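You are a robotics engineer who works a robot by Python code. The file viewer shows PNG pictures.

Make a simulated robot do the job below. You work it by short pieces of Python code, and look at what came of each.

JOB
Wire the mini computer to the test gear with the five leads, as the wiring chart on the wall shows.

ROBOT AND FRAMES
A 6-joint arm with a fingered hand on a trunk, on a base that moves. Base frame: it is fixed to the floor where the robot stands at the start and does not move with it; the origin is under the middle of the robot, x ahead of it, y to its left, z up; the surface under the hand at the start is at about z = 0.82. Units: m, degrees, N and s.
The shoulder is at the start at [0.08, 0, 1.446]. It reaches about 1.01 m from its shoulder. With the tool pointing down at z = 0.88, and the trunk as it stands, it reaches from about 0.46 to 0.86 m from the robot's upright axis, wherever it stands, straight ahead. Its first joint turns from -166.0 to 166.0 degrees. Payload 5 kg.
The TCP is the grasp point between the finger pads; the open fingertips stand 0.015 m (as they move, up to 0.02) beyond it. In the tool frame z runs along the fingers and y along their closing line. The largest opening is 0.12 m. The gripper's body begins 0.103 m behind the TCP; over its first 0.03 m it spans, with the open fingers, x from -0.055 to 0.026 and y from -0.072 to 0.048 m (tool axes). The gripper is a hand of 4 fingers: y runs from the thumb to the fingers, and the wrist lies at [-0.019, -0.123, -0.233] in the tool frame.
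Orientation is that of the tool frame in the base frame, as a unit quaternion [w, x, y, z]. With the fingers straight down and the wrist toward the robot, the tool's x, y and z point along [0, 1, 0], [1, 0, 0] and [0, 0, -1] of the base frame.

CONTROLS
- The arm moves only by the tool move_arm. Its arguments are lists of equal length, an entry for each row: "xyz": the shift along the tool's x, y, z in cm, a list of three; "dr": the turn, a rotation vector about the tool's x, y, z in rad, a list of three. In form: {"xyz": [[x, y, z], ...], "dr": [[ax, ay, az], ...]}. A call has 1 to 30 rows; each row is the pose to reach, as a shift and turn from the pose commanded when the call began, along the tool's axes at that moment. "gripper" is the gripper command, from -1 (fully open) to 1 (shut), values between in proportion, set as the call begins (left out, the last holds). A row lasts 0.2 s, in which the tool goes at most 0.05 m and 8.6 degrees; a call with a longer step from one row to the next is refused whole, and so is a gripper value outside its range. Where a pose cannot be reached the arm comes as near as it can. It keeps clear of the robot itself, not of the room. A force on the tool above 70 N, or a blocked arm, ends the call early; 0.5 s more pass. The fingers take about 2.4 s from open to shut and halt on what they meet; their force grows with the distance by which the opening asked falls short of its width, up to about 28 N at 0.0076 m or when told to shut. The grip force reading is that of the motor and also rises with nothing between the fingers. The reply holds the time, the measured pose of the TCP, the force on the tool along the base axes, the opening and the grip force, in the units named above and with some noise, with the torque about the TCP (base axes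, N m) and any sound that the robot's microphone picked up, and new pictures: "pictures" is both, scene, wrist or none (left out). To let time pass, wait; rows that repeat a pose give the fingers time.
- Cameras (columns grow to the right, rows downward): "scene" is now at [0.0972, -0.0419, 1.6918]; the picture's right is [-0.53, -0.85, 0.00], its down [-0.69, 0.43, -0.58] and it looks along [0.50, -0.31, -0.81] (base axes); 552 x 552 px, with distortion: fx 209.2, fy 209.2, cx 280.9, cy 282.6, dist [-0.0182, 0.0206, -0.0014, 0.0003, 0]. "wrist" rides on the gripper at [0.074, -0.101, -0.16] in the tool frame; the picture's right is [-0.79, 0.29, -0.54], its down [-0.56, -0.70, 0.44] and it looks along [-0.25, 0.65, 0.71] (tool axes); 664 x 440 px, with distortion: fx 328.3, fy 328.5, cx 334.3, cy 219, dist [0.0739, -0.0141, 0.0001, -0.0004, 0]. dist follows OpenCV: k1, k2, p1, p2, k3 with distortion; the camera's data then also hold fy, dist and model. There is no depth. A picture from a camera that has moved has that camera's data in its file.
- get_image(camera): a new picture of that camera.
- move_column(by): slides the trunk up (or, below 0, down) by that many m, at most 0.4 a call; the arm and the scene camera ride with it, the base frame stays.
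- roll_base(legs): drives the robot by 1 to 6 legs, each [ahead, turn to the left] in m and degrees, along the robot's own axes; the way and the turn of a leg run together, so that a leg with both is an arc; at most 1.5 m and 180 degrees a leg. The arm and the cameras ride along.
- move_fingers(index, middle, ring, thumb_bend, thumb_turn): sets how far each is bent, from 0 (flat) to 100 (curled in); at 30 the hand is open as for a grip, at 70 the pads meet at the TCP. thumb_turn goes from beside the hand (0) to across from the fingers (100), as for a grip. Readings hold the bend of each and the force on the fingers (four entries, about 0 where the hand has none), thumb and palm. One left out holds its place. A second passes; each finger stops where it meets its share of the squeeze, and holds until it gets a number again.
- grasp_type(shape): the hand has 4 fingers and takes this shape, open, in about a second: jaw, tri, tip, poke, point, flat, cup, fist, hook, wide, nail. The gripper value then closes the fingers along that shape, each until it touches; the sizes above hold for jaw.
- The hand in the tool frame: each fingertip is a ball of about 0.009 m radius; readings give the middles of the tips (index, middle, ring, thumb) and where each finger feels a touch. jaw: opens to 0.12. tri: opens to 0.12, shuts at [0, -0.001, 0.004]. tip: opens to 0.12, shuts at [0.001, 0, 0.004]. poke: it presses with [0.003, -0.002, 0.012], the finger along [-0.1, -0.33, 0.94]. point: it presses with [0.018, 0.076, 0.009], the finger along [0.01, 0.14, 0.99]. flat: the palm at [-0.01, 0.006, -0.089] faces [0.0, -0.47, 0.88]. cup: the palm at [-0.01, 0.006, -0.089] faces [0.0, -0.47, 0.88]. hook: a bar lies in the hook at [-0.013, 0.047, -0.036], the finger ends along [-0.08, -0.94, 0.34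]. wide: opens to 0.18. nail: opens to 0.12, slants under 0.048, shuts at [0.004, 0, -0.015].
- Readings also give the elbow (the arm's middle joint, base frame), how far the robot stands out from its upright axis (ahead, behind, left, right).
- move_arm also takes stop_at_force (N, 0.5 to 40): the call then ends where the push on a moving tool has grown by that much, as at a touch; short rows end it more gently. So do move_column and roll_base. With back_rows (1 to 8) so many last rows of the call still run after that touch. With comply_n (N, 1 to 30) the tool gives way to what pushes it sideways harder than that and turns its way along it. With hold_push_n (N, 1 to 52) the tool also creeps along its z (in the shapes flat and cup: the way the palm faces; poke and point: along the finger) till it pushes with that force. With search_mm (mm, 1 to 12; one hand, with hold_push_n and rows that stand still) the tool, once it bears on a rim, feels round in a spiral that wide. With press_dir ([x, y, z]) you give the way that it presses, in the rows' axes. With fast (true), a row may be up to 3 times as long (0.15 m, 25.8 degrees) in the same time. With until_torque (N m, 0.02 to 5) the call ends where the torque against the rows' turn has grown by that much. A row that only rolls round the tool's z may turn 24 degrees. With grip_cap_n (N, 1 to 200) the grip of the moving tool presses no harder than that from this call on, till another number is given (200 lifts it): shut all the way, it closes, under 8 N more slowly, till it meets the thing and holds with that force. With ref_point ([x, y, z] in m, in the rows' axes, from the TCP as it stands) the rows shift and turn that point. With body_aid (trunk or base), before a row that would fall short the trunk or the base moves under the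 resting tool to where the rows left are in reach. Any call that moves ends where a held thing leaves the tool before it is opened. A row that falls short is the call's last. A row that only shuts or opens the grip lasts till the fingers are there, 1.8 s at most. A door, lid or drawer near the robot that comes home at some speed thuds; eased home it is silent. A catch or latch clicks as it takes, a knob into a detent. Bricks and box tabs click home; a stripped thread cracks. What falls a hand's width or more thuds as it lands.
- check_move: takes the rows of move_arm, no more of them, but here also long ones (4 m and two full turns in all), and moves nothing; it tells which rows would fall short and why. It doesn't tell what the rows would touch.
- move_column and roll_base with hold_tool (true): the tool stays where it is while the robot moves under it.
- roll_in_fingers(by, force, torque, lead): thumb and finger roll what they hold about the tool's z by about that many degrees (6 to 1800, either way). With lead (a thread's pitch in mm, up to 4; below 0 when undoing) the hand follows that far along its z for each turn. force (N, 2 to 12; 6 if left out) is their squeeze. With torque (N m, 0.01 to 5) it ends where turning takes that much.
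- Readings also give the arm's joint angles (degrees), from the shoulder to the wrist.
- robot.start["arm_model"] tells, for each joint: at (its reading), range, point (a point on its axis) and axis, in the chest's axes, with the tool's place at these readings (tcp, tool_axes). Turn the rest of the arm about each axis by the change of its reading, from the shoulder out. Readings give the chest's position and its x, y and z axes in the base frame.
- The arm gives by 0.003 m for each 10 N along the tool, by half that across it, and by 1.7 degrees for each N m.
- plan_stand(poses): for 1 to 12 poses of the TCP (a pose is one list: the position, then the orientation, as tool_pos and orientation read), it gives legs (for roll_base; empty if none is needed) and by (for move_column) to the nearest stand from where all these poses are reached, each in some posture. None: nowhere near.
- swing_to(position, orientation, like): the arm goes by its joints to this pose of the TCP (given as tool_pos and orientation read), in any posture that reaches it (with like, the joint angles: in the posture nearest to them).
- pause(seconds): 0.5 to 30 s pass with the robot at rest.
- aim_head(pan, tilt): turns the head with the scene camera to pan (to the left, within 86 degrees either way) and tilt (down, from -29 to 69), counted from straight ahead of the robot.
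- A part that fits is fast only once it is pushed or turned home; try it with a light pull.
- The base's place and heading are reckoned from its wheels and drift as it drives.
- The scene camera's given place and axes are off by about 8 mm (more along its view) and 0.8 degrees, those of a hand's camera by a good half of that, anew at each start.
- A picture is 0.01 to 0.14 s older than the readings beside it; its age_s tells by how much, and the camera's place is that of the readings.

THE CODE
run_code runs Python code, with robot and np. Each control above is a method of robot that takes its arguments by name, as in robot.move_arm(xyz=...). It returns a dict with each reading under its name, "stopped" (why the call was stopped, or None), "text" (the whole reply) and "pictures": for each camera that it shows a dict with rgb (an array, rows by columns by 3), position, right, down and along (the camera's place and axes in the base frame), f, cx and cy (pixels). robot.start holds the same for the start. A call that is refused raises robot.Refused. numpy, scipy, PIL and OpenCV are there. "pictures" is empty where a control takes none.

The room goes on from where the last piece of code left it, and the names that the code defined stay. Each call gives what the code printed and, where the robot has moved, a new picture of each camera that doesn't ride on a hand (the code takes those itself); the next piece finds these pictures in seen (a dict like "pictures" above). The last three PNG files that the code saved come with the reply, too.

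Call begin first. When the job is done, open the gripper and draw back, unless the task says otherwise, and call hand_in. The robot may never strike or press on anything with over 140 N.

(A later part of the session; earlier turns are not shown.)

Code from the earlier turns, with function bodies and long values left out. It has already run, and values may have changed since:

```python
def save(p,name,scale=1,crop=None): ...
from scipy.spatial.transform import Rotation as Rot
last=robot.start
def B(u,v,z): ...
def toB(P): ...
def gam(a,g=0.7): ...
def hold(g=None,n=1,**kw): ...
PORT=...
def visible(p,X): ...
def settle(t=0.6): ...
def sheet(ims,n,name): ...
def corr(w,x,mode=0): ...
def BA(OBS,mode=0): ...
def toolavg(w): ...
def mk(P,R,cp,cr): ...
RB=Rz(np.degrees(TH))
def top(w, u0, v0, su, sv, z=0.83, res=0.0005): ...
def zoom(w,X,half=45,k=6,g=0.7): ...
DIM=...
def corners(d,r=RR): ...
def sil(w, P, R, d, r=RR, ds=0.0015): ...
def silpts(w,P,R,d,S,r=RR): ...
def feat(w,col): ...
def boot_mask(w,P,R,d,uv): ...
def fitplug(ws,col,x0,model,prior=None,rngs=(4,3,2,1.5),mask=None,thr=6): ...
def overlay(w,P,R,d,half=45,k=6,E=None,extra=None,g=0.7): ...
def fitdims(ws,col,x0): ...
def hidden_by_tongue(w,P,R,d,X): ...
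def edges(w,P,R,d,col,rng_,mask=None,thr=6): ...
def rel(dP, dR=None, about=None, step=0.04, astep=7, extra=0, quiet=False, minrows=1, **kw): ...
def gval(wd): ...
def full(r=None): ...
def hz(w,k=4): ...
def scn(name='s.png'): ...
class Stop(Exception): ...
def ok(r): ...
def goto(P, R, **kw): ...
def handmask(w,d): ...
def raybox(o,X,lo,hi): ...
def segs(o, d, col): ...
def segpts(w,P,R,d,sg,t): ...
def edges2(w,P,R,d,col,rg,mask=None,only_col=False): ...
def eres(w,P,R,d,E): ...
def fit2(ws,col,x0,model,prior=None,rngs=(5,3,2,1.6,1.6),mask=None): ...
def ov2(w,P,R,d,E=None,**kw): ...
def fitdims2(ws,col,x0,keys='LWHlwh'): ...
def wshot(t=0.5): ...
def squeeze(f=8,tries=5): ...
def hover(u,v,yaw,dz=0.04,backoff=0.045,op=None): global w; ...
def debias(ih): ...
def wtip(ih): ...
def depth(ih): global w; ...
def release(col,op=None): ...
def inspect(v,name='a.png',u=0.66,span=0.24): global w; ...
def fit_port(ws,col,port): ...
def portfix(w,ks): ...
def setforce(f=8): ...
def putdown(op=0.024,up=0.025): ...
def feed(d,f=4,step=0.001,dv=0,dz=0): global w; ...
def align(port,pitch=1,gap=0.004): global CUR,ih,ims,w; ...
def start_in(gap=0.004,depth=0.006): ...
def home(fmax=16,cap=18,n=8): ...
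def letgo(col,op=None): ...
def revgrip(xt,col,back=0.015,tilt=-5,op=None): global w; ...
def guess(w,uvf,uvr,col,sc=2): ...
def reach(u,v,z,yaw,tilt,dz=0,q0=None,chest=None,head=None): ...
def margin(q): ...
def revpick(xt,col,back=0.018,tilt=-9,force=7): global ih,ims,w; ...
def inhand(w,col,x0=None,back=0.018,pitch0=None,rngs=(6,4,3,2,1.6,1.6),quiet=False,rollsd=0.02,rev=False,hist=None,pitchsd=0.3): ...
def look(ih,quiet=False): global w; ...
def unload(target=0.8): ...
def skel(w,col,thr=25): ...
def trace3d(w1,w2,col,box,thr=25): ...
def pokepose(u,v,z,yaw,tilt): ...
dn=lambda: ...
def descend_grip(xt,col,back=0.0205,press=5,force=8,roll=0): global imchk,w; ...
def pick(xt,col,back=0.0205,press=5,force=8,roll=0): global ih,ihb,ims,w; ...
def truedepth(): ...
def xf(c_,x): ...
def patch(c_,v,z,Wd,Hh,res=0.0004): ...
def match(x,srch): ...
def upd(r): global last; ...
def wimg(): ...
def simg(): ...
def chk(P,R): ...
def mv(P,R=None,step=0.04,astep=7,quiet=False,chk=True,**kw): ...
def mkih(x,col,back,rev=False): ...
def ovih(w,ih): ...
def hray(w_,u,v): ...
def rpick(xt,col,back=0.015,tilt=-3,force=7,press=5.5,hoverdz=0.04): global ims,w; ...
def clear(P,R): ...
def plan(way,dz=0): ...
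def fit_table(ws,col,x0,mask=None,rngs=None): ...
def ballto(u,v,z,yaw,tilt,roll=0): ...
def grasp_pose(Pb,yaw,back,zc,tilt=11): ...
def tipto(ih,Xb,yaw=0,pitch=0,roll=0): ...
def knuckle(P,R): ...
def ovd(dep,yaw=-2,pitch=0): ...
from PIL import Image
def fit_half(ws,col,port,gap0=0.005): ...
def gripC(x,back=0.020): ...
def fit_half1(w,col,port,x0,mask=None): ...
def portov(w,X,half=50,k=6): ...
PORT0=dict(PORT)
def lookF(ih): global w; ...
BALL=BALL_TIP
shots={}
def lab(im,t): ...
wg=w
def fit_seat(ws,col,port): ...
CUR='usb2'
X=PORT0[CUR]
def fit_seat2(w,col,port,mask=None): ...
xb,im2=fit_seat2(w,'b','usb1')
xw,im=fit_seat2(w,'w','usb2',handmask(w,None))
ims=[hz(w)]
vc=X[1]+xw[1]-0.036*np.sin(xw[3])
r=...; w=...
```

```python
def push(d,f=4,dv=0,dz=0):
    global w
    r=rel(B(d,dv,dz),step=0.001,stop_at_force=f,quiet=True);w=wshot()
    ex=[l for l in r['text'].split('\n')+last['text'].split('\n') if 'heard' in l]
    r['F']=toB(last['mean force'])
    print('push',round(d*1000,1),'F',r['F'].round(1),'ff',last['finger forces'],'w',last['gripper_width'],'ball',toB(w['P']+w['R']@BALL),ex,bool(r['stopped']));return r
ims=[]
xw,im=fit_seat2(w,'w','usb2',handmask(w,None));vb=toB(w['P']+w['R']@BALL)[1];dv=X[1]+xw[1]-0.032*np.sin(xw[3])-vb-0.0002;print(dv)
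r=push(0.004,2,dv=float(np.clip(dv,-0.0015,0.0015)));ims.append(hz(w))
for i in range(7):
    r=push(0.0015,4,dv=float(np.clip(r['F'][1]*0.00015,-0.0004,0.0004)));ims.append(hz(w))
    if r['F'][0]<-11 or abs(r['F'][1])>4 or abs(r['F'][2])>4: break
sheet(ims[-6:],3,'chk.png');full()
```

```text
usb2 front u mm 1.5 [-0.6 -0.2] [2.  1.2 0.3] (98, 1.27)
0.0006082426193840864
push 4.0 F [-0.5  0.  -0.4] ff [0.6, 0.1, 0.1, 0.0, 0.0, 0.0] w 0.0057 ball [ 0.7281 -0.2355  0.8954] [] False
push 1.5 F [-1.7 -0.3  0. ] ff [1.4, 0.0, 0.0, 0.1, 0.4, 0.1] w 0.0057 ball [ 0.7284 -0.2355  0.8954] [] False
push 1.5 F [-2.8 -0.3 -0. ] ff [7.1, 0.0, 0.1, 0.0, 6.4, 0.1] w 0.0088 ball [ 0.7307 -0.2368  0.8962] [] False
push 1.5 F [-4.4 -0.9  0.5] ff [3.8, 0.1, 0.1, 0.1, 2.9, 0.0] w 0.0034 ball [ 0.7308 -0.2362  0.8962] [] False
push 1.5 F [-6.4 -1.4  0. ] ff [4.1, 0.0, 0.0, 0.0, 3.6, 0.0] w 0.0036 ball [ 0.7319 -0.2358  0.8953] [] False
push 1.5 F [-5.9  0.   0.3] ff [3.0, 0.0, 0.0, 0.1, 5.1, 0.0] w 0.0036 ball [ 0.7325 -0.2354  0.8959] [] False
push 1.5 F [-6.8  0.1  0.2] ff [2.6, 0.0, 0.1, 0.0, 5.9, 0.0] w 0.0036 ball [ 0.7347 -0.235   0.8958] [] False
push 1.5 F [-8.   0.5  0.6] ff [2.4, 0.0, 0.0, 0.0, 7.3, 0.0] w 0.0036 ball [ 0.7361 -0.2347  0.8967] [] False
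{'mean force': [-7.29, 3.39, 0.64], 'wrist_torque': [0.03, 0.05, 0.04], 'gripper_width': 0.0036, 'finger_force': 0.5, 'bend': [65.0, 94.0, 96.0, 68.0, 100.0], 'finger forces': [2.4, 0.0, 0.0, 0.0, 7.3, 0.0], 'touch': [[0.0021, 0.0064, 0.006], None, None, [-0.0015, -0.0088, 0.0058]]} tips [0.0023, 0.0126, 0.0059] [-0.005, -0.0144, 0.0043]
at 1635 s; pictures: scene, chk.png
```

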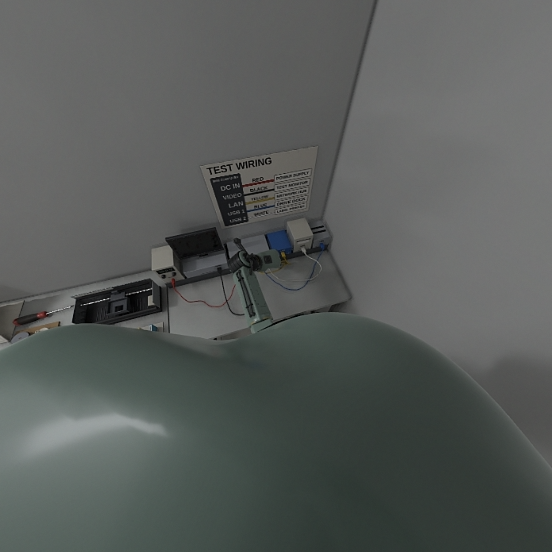

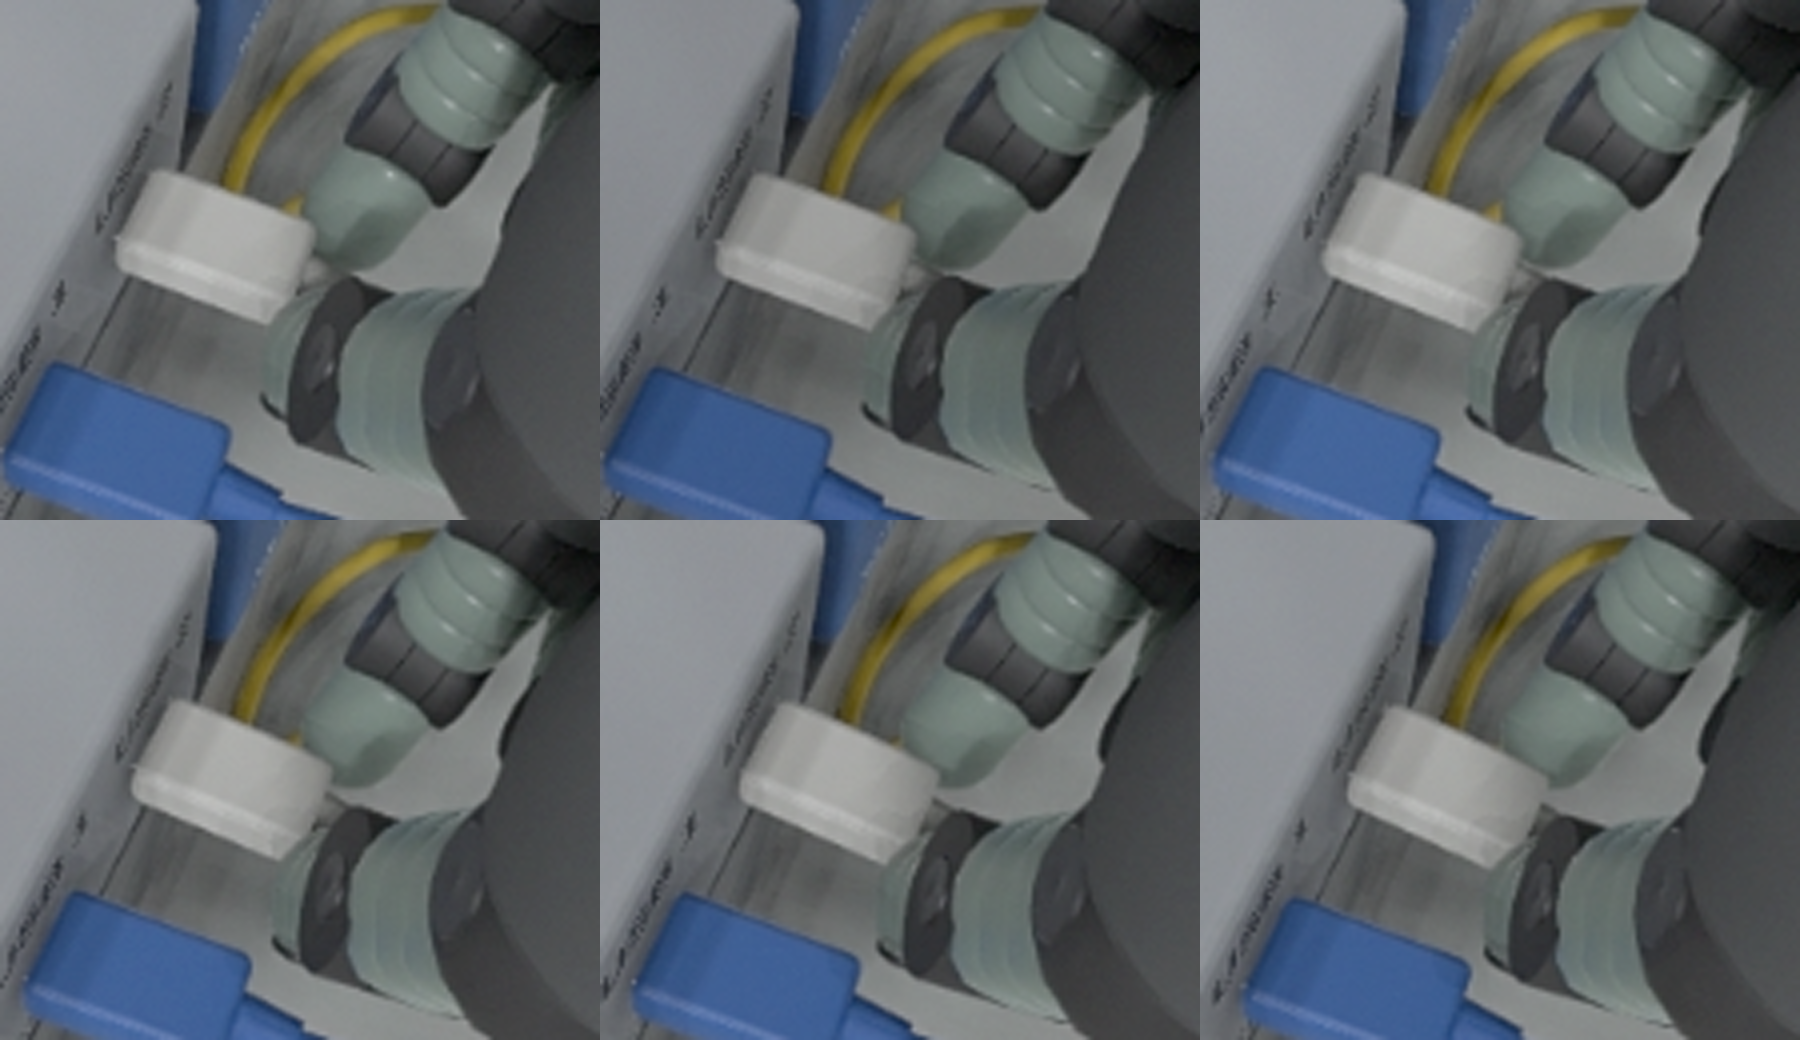

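```python
r=push(-0.006,20);r=push(-0.006,20)
r=hold(gval(0.012),4);w=wshot();full()
r=rel(B(-0.002,0,0.012),step=0.003,stop_at_force=2.5,quiet=True);print(r['stopped'])
r=rel(B(-0.008,0,0.025),step=0.006,stop_at_force=3,quiet=True);print(r['stopped'])
ok(mv(*ballto(0.71,-0.225,0.94,0,25),step=0.02,quiet=True));w=wshot();w1=w
ok(mv(*ballto(0.712,-0.19,0.94,0,12),step=0.02,quiet=True));w=wshot();wg2=w
for W_ in (wg2,w1):
    for c,k in (('w','usb2'),('b','usb1'),('y','lan')): fit_seat([W_],c,k)
    print()
sheet([np.array(Image.fromarray(gam(W_['rgb'])[215:355,210:325]).resize((805,980),Image.BICUBIC)) for W_ in (wg,wg2)],2,'g.png')
```

```text
push -6.0 F [-1.  0. -0.] ff [2.0, 0.0, 0.1, 0.1, 3.2, 0.0] w 0.0036 ball [ 0.7326 -0.2345  0.8957] [] False
push -6.0 F [0.2 0.  0. ] ff [0.8, 0.0, 0.1, 0.1, 0.6, 0.1] w 0.0025 ball [ 0.7264 -0.2355  0.8962] [] False
{'mean force': [-0.11, 0.08, -0.39], 'wrist_torque': [-0.02, 0.02, 0.01], 'gripper_width': 0.0106, 'finger_force': 0.1, 'bend': [65.0, 93.0, 95.0, 67.0, 100.0], 'finger forces': [0.0, 0.0, 0.1, 0.1, 0.0, 0.0]} tips [0.0016, 0.0144, 0.0043] [-0.0005, -0.0159, 0.004]
None
None
usb2 front u mm 2.0 [-0.5  0.1] [ 0.4  0.1 -0. ] (76, 2.3)
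usb1 front u mm 2.2 [-0.6 -0.1] [1.  0.3 0.3] (86, 0.5)
lan front u mm 1.8 [-0.6  0.1] [1.  0.4 1.2] (94, 0.59)

usb2 front u mm 2.2 [ 0.  -0.1] [ 1.9  2.9 -0.4] (85, 1.17)
usb1 front u mm 2.6 [-0.3 -0.3] [ 1.6  2.  -0.3] (96, 0.89)
lan front u mm 2.1 [-0.3 -0. ] [1.4 1.6 0.6] (103, 1.02)
at 1647 s; pictures: scene, g.png
```

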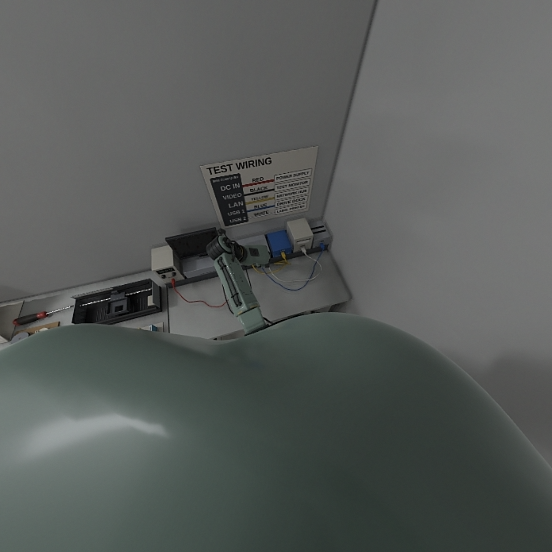

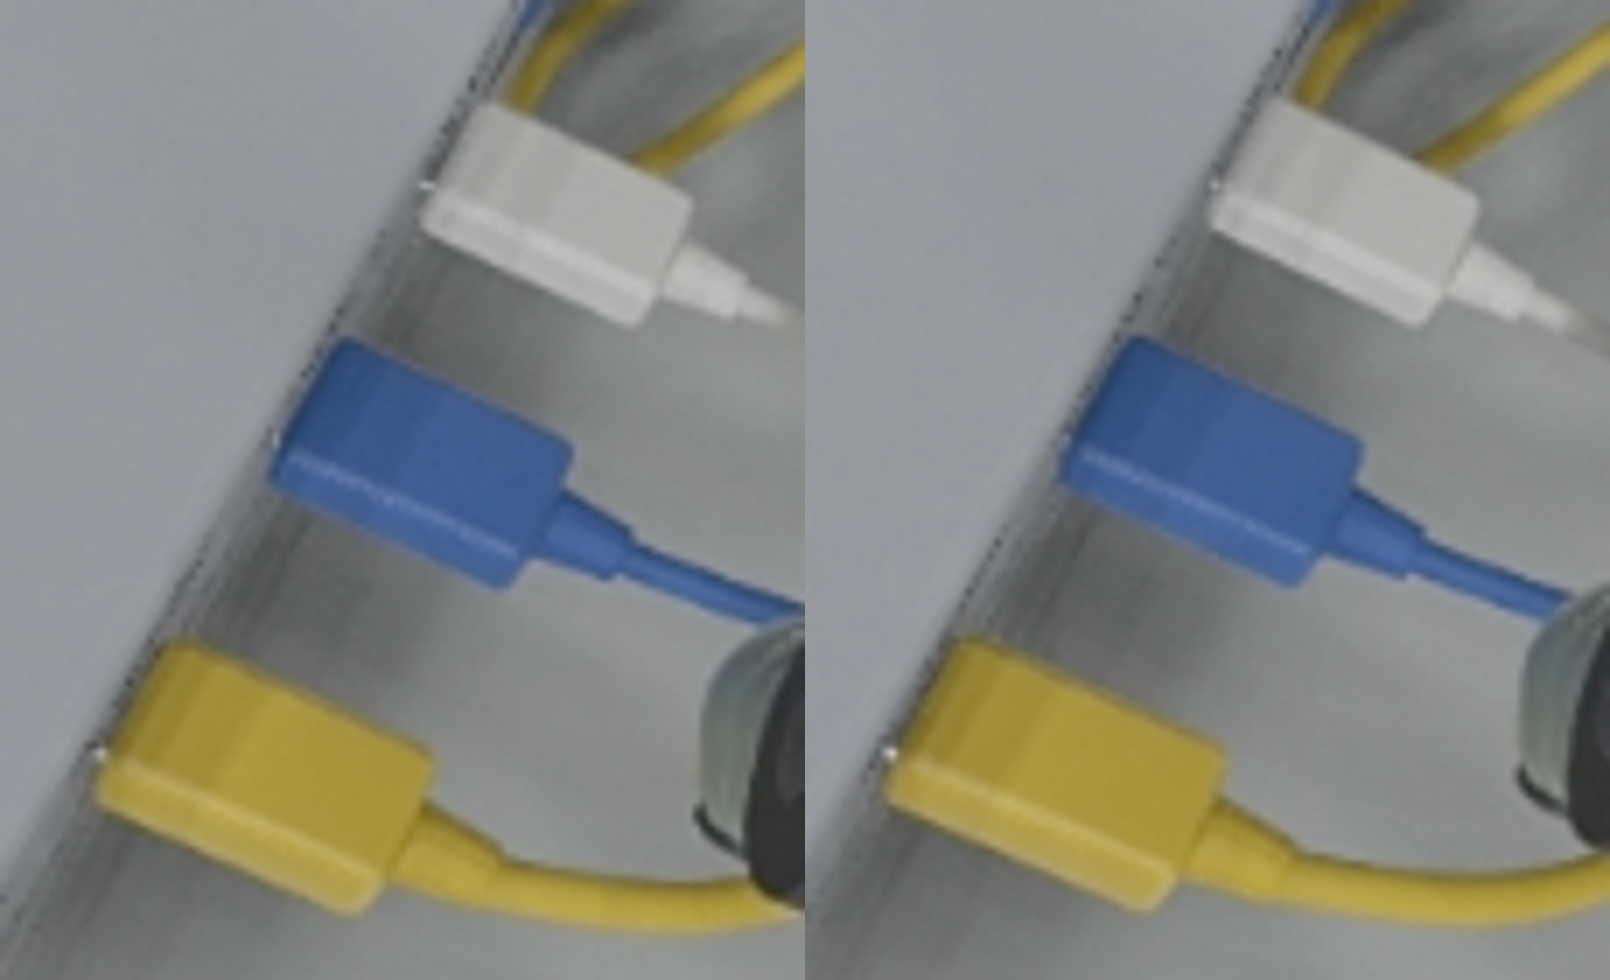

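```python
way=[(0.68,-0.19,0.99,0,25),(0.64,-0.22,1.04,-5,35),(0.62,-0.26,1.08,-15,45)]
plan(way)
for a in way:
    ok(mv(*ballto(*a),step=0.02,quiet=True))
upd(robot.grasp_type(shape='jaw'));r=hold(-1.0,4,grip_cap_n=200)
r=settle(5);print([l for l in r['text'].split('\n') if 'heard' in l]);full()
w=wshot();save(w,'w.png',2)
s=simg();Image.fromarray(gam(s['rgb'])[130:340,130:370]).resize((1200,1050),Image.LANCZOS).save('s.png')
```

```text
(0.68, -0.19, 0.99, 0, 25) [-58.   8.   0. 105. -41. -95. 100.] 0.0 (124, 'box2/3')
(0.64, -0.22, 1.04, -5, 35) [-57.   0.   0. 119. -45. -95. 104.] 0.0 (187, 'box2/3')
(0.62, -0.26, 1.08, -15, 45) [-56.  -2.   0. 124. -52. -94. 114.] 0.0 (226, 'box2/3')
[]
{'mean force': [0.07, 0.02, 0.11], 'wrist_torque': [0.01, 0.03, 0.04], 'gripper_width': 0.1137, 'finger_force': 0.1, 'bend': [30.0, 30.0, 30.0, 33.0, 97.0], 'finger forces': [0.0, 0.1, 0.0, 0.1, 0.0, 0.1]} tips [0.0081, 0.0684, 0.0036] [-0.0003, -0.0697, 0.0021]
at 1660 s; pictures: scene, w.png, s.png
```

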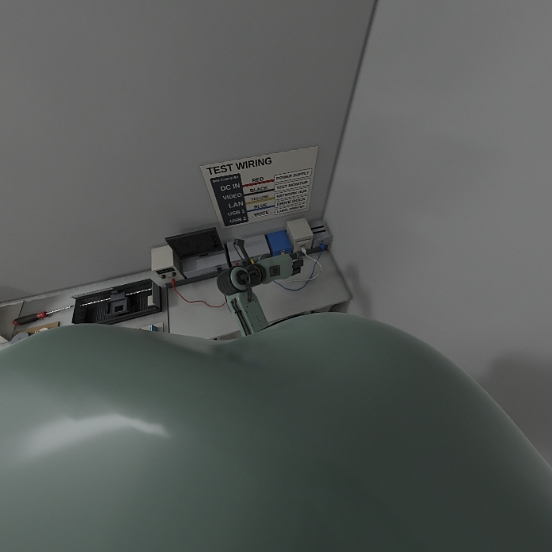

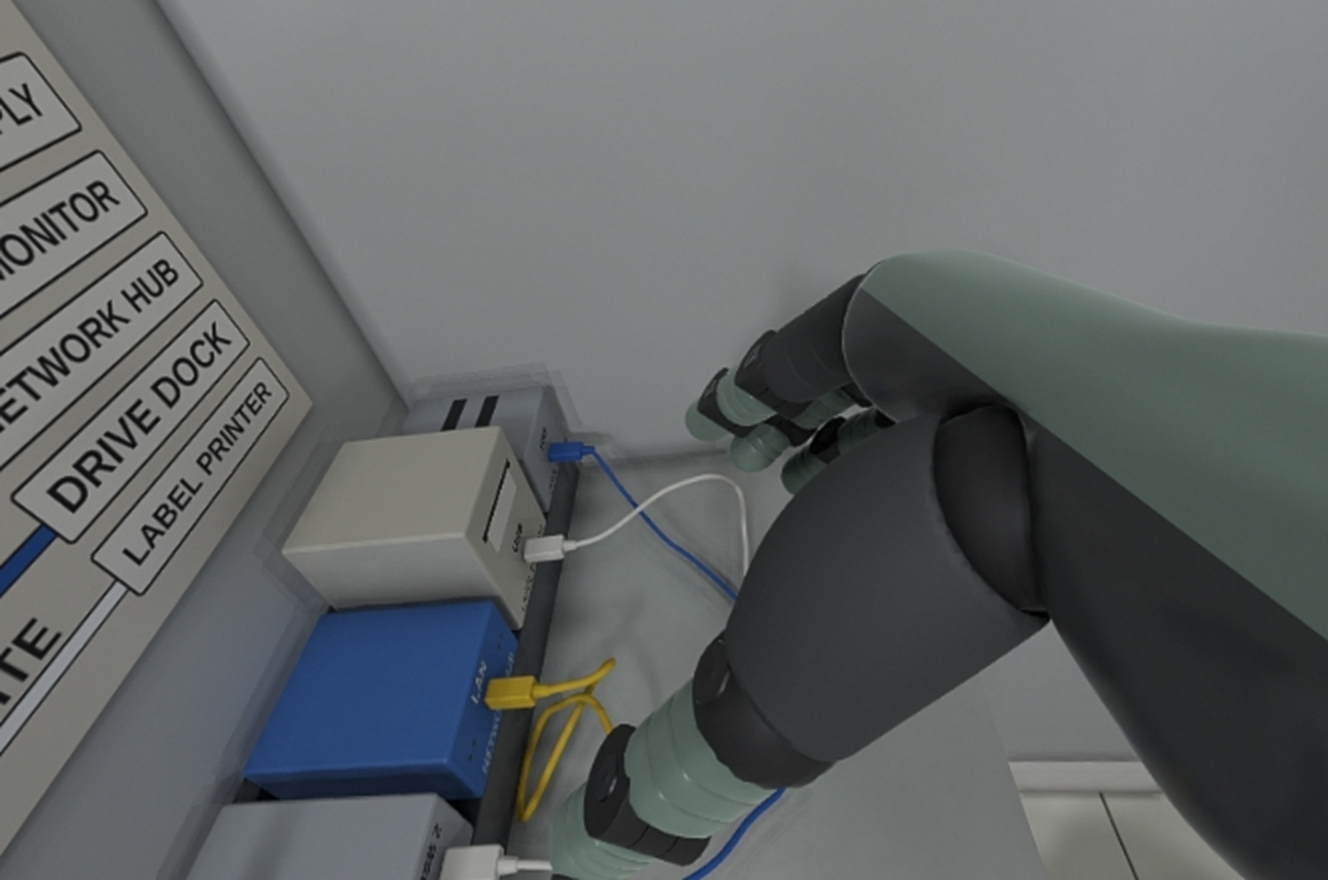

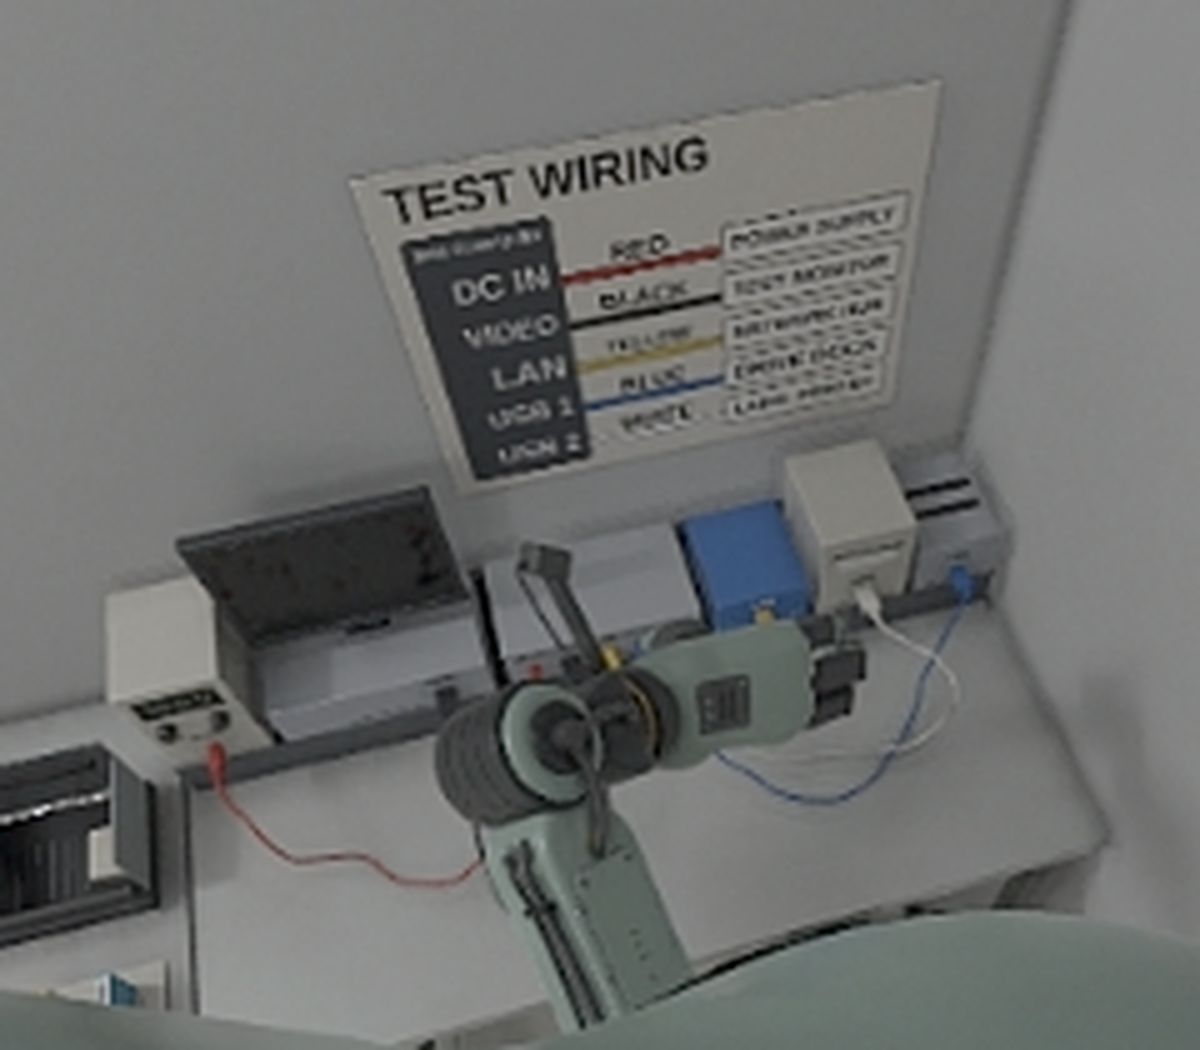

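Request:
hand_in()

```text
Handed in.
```

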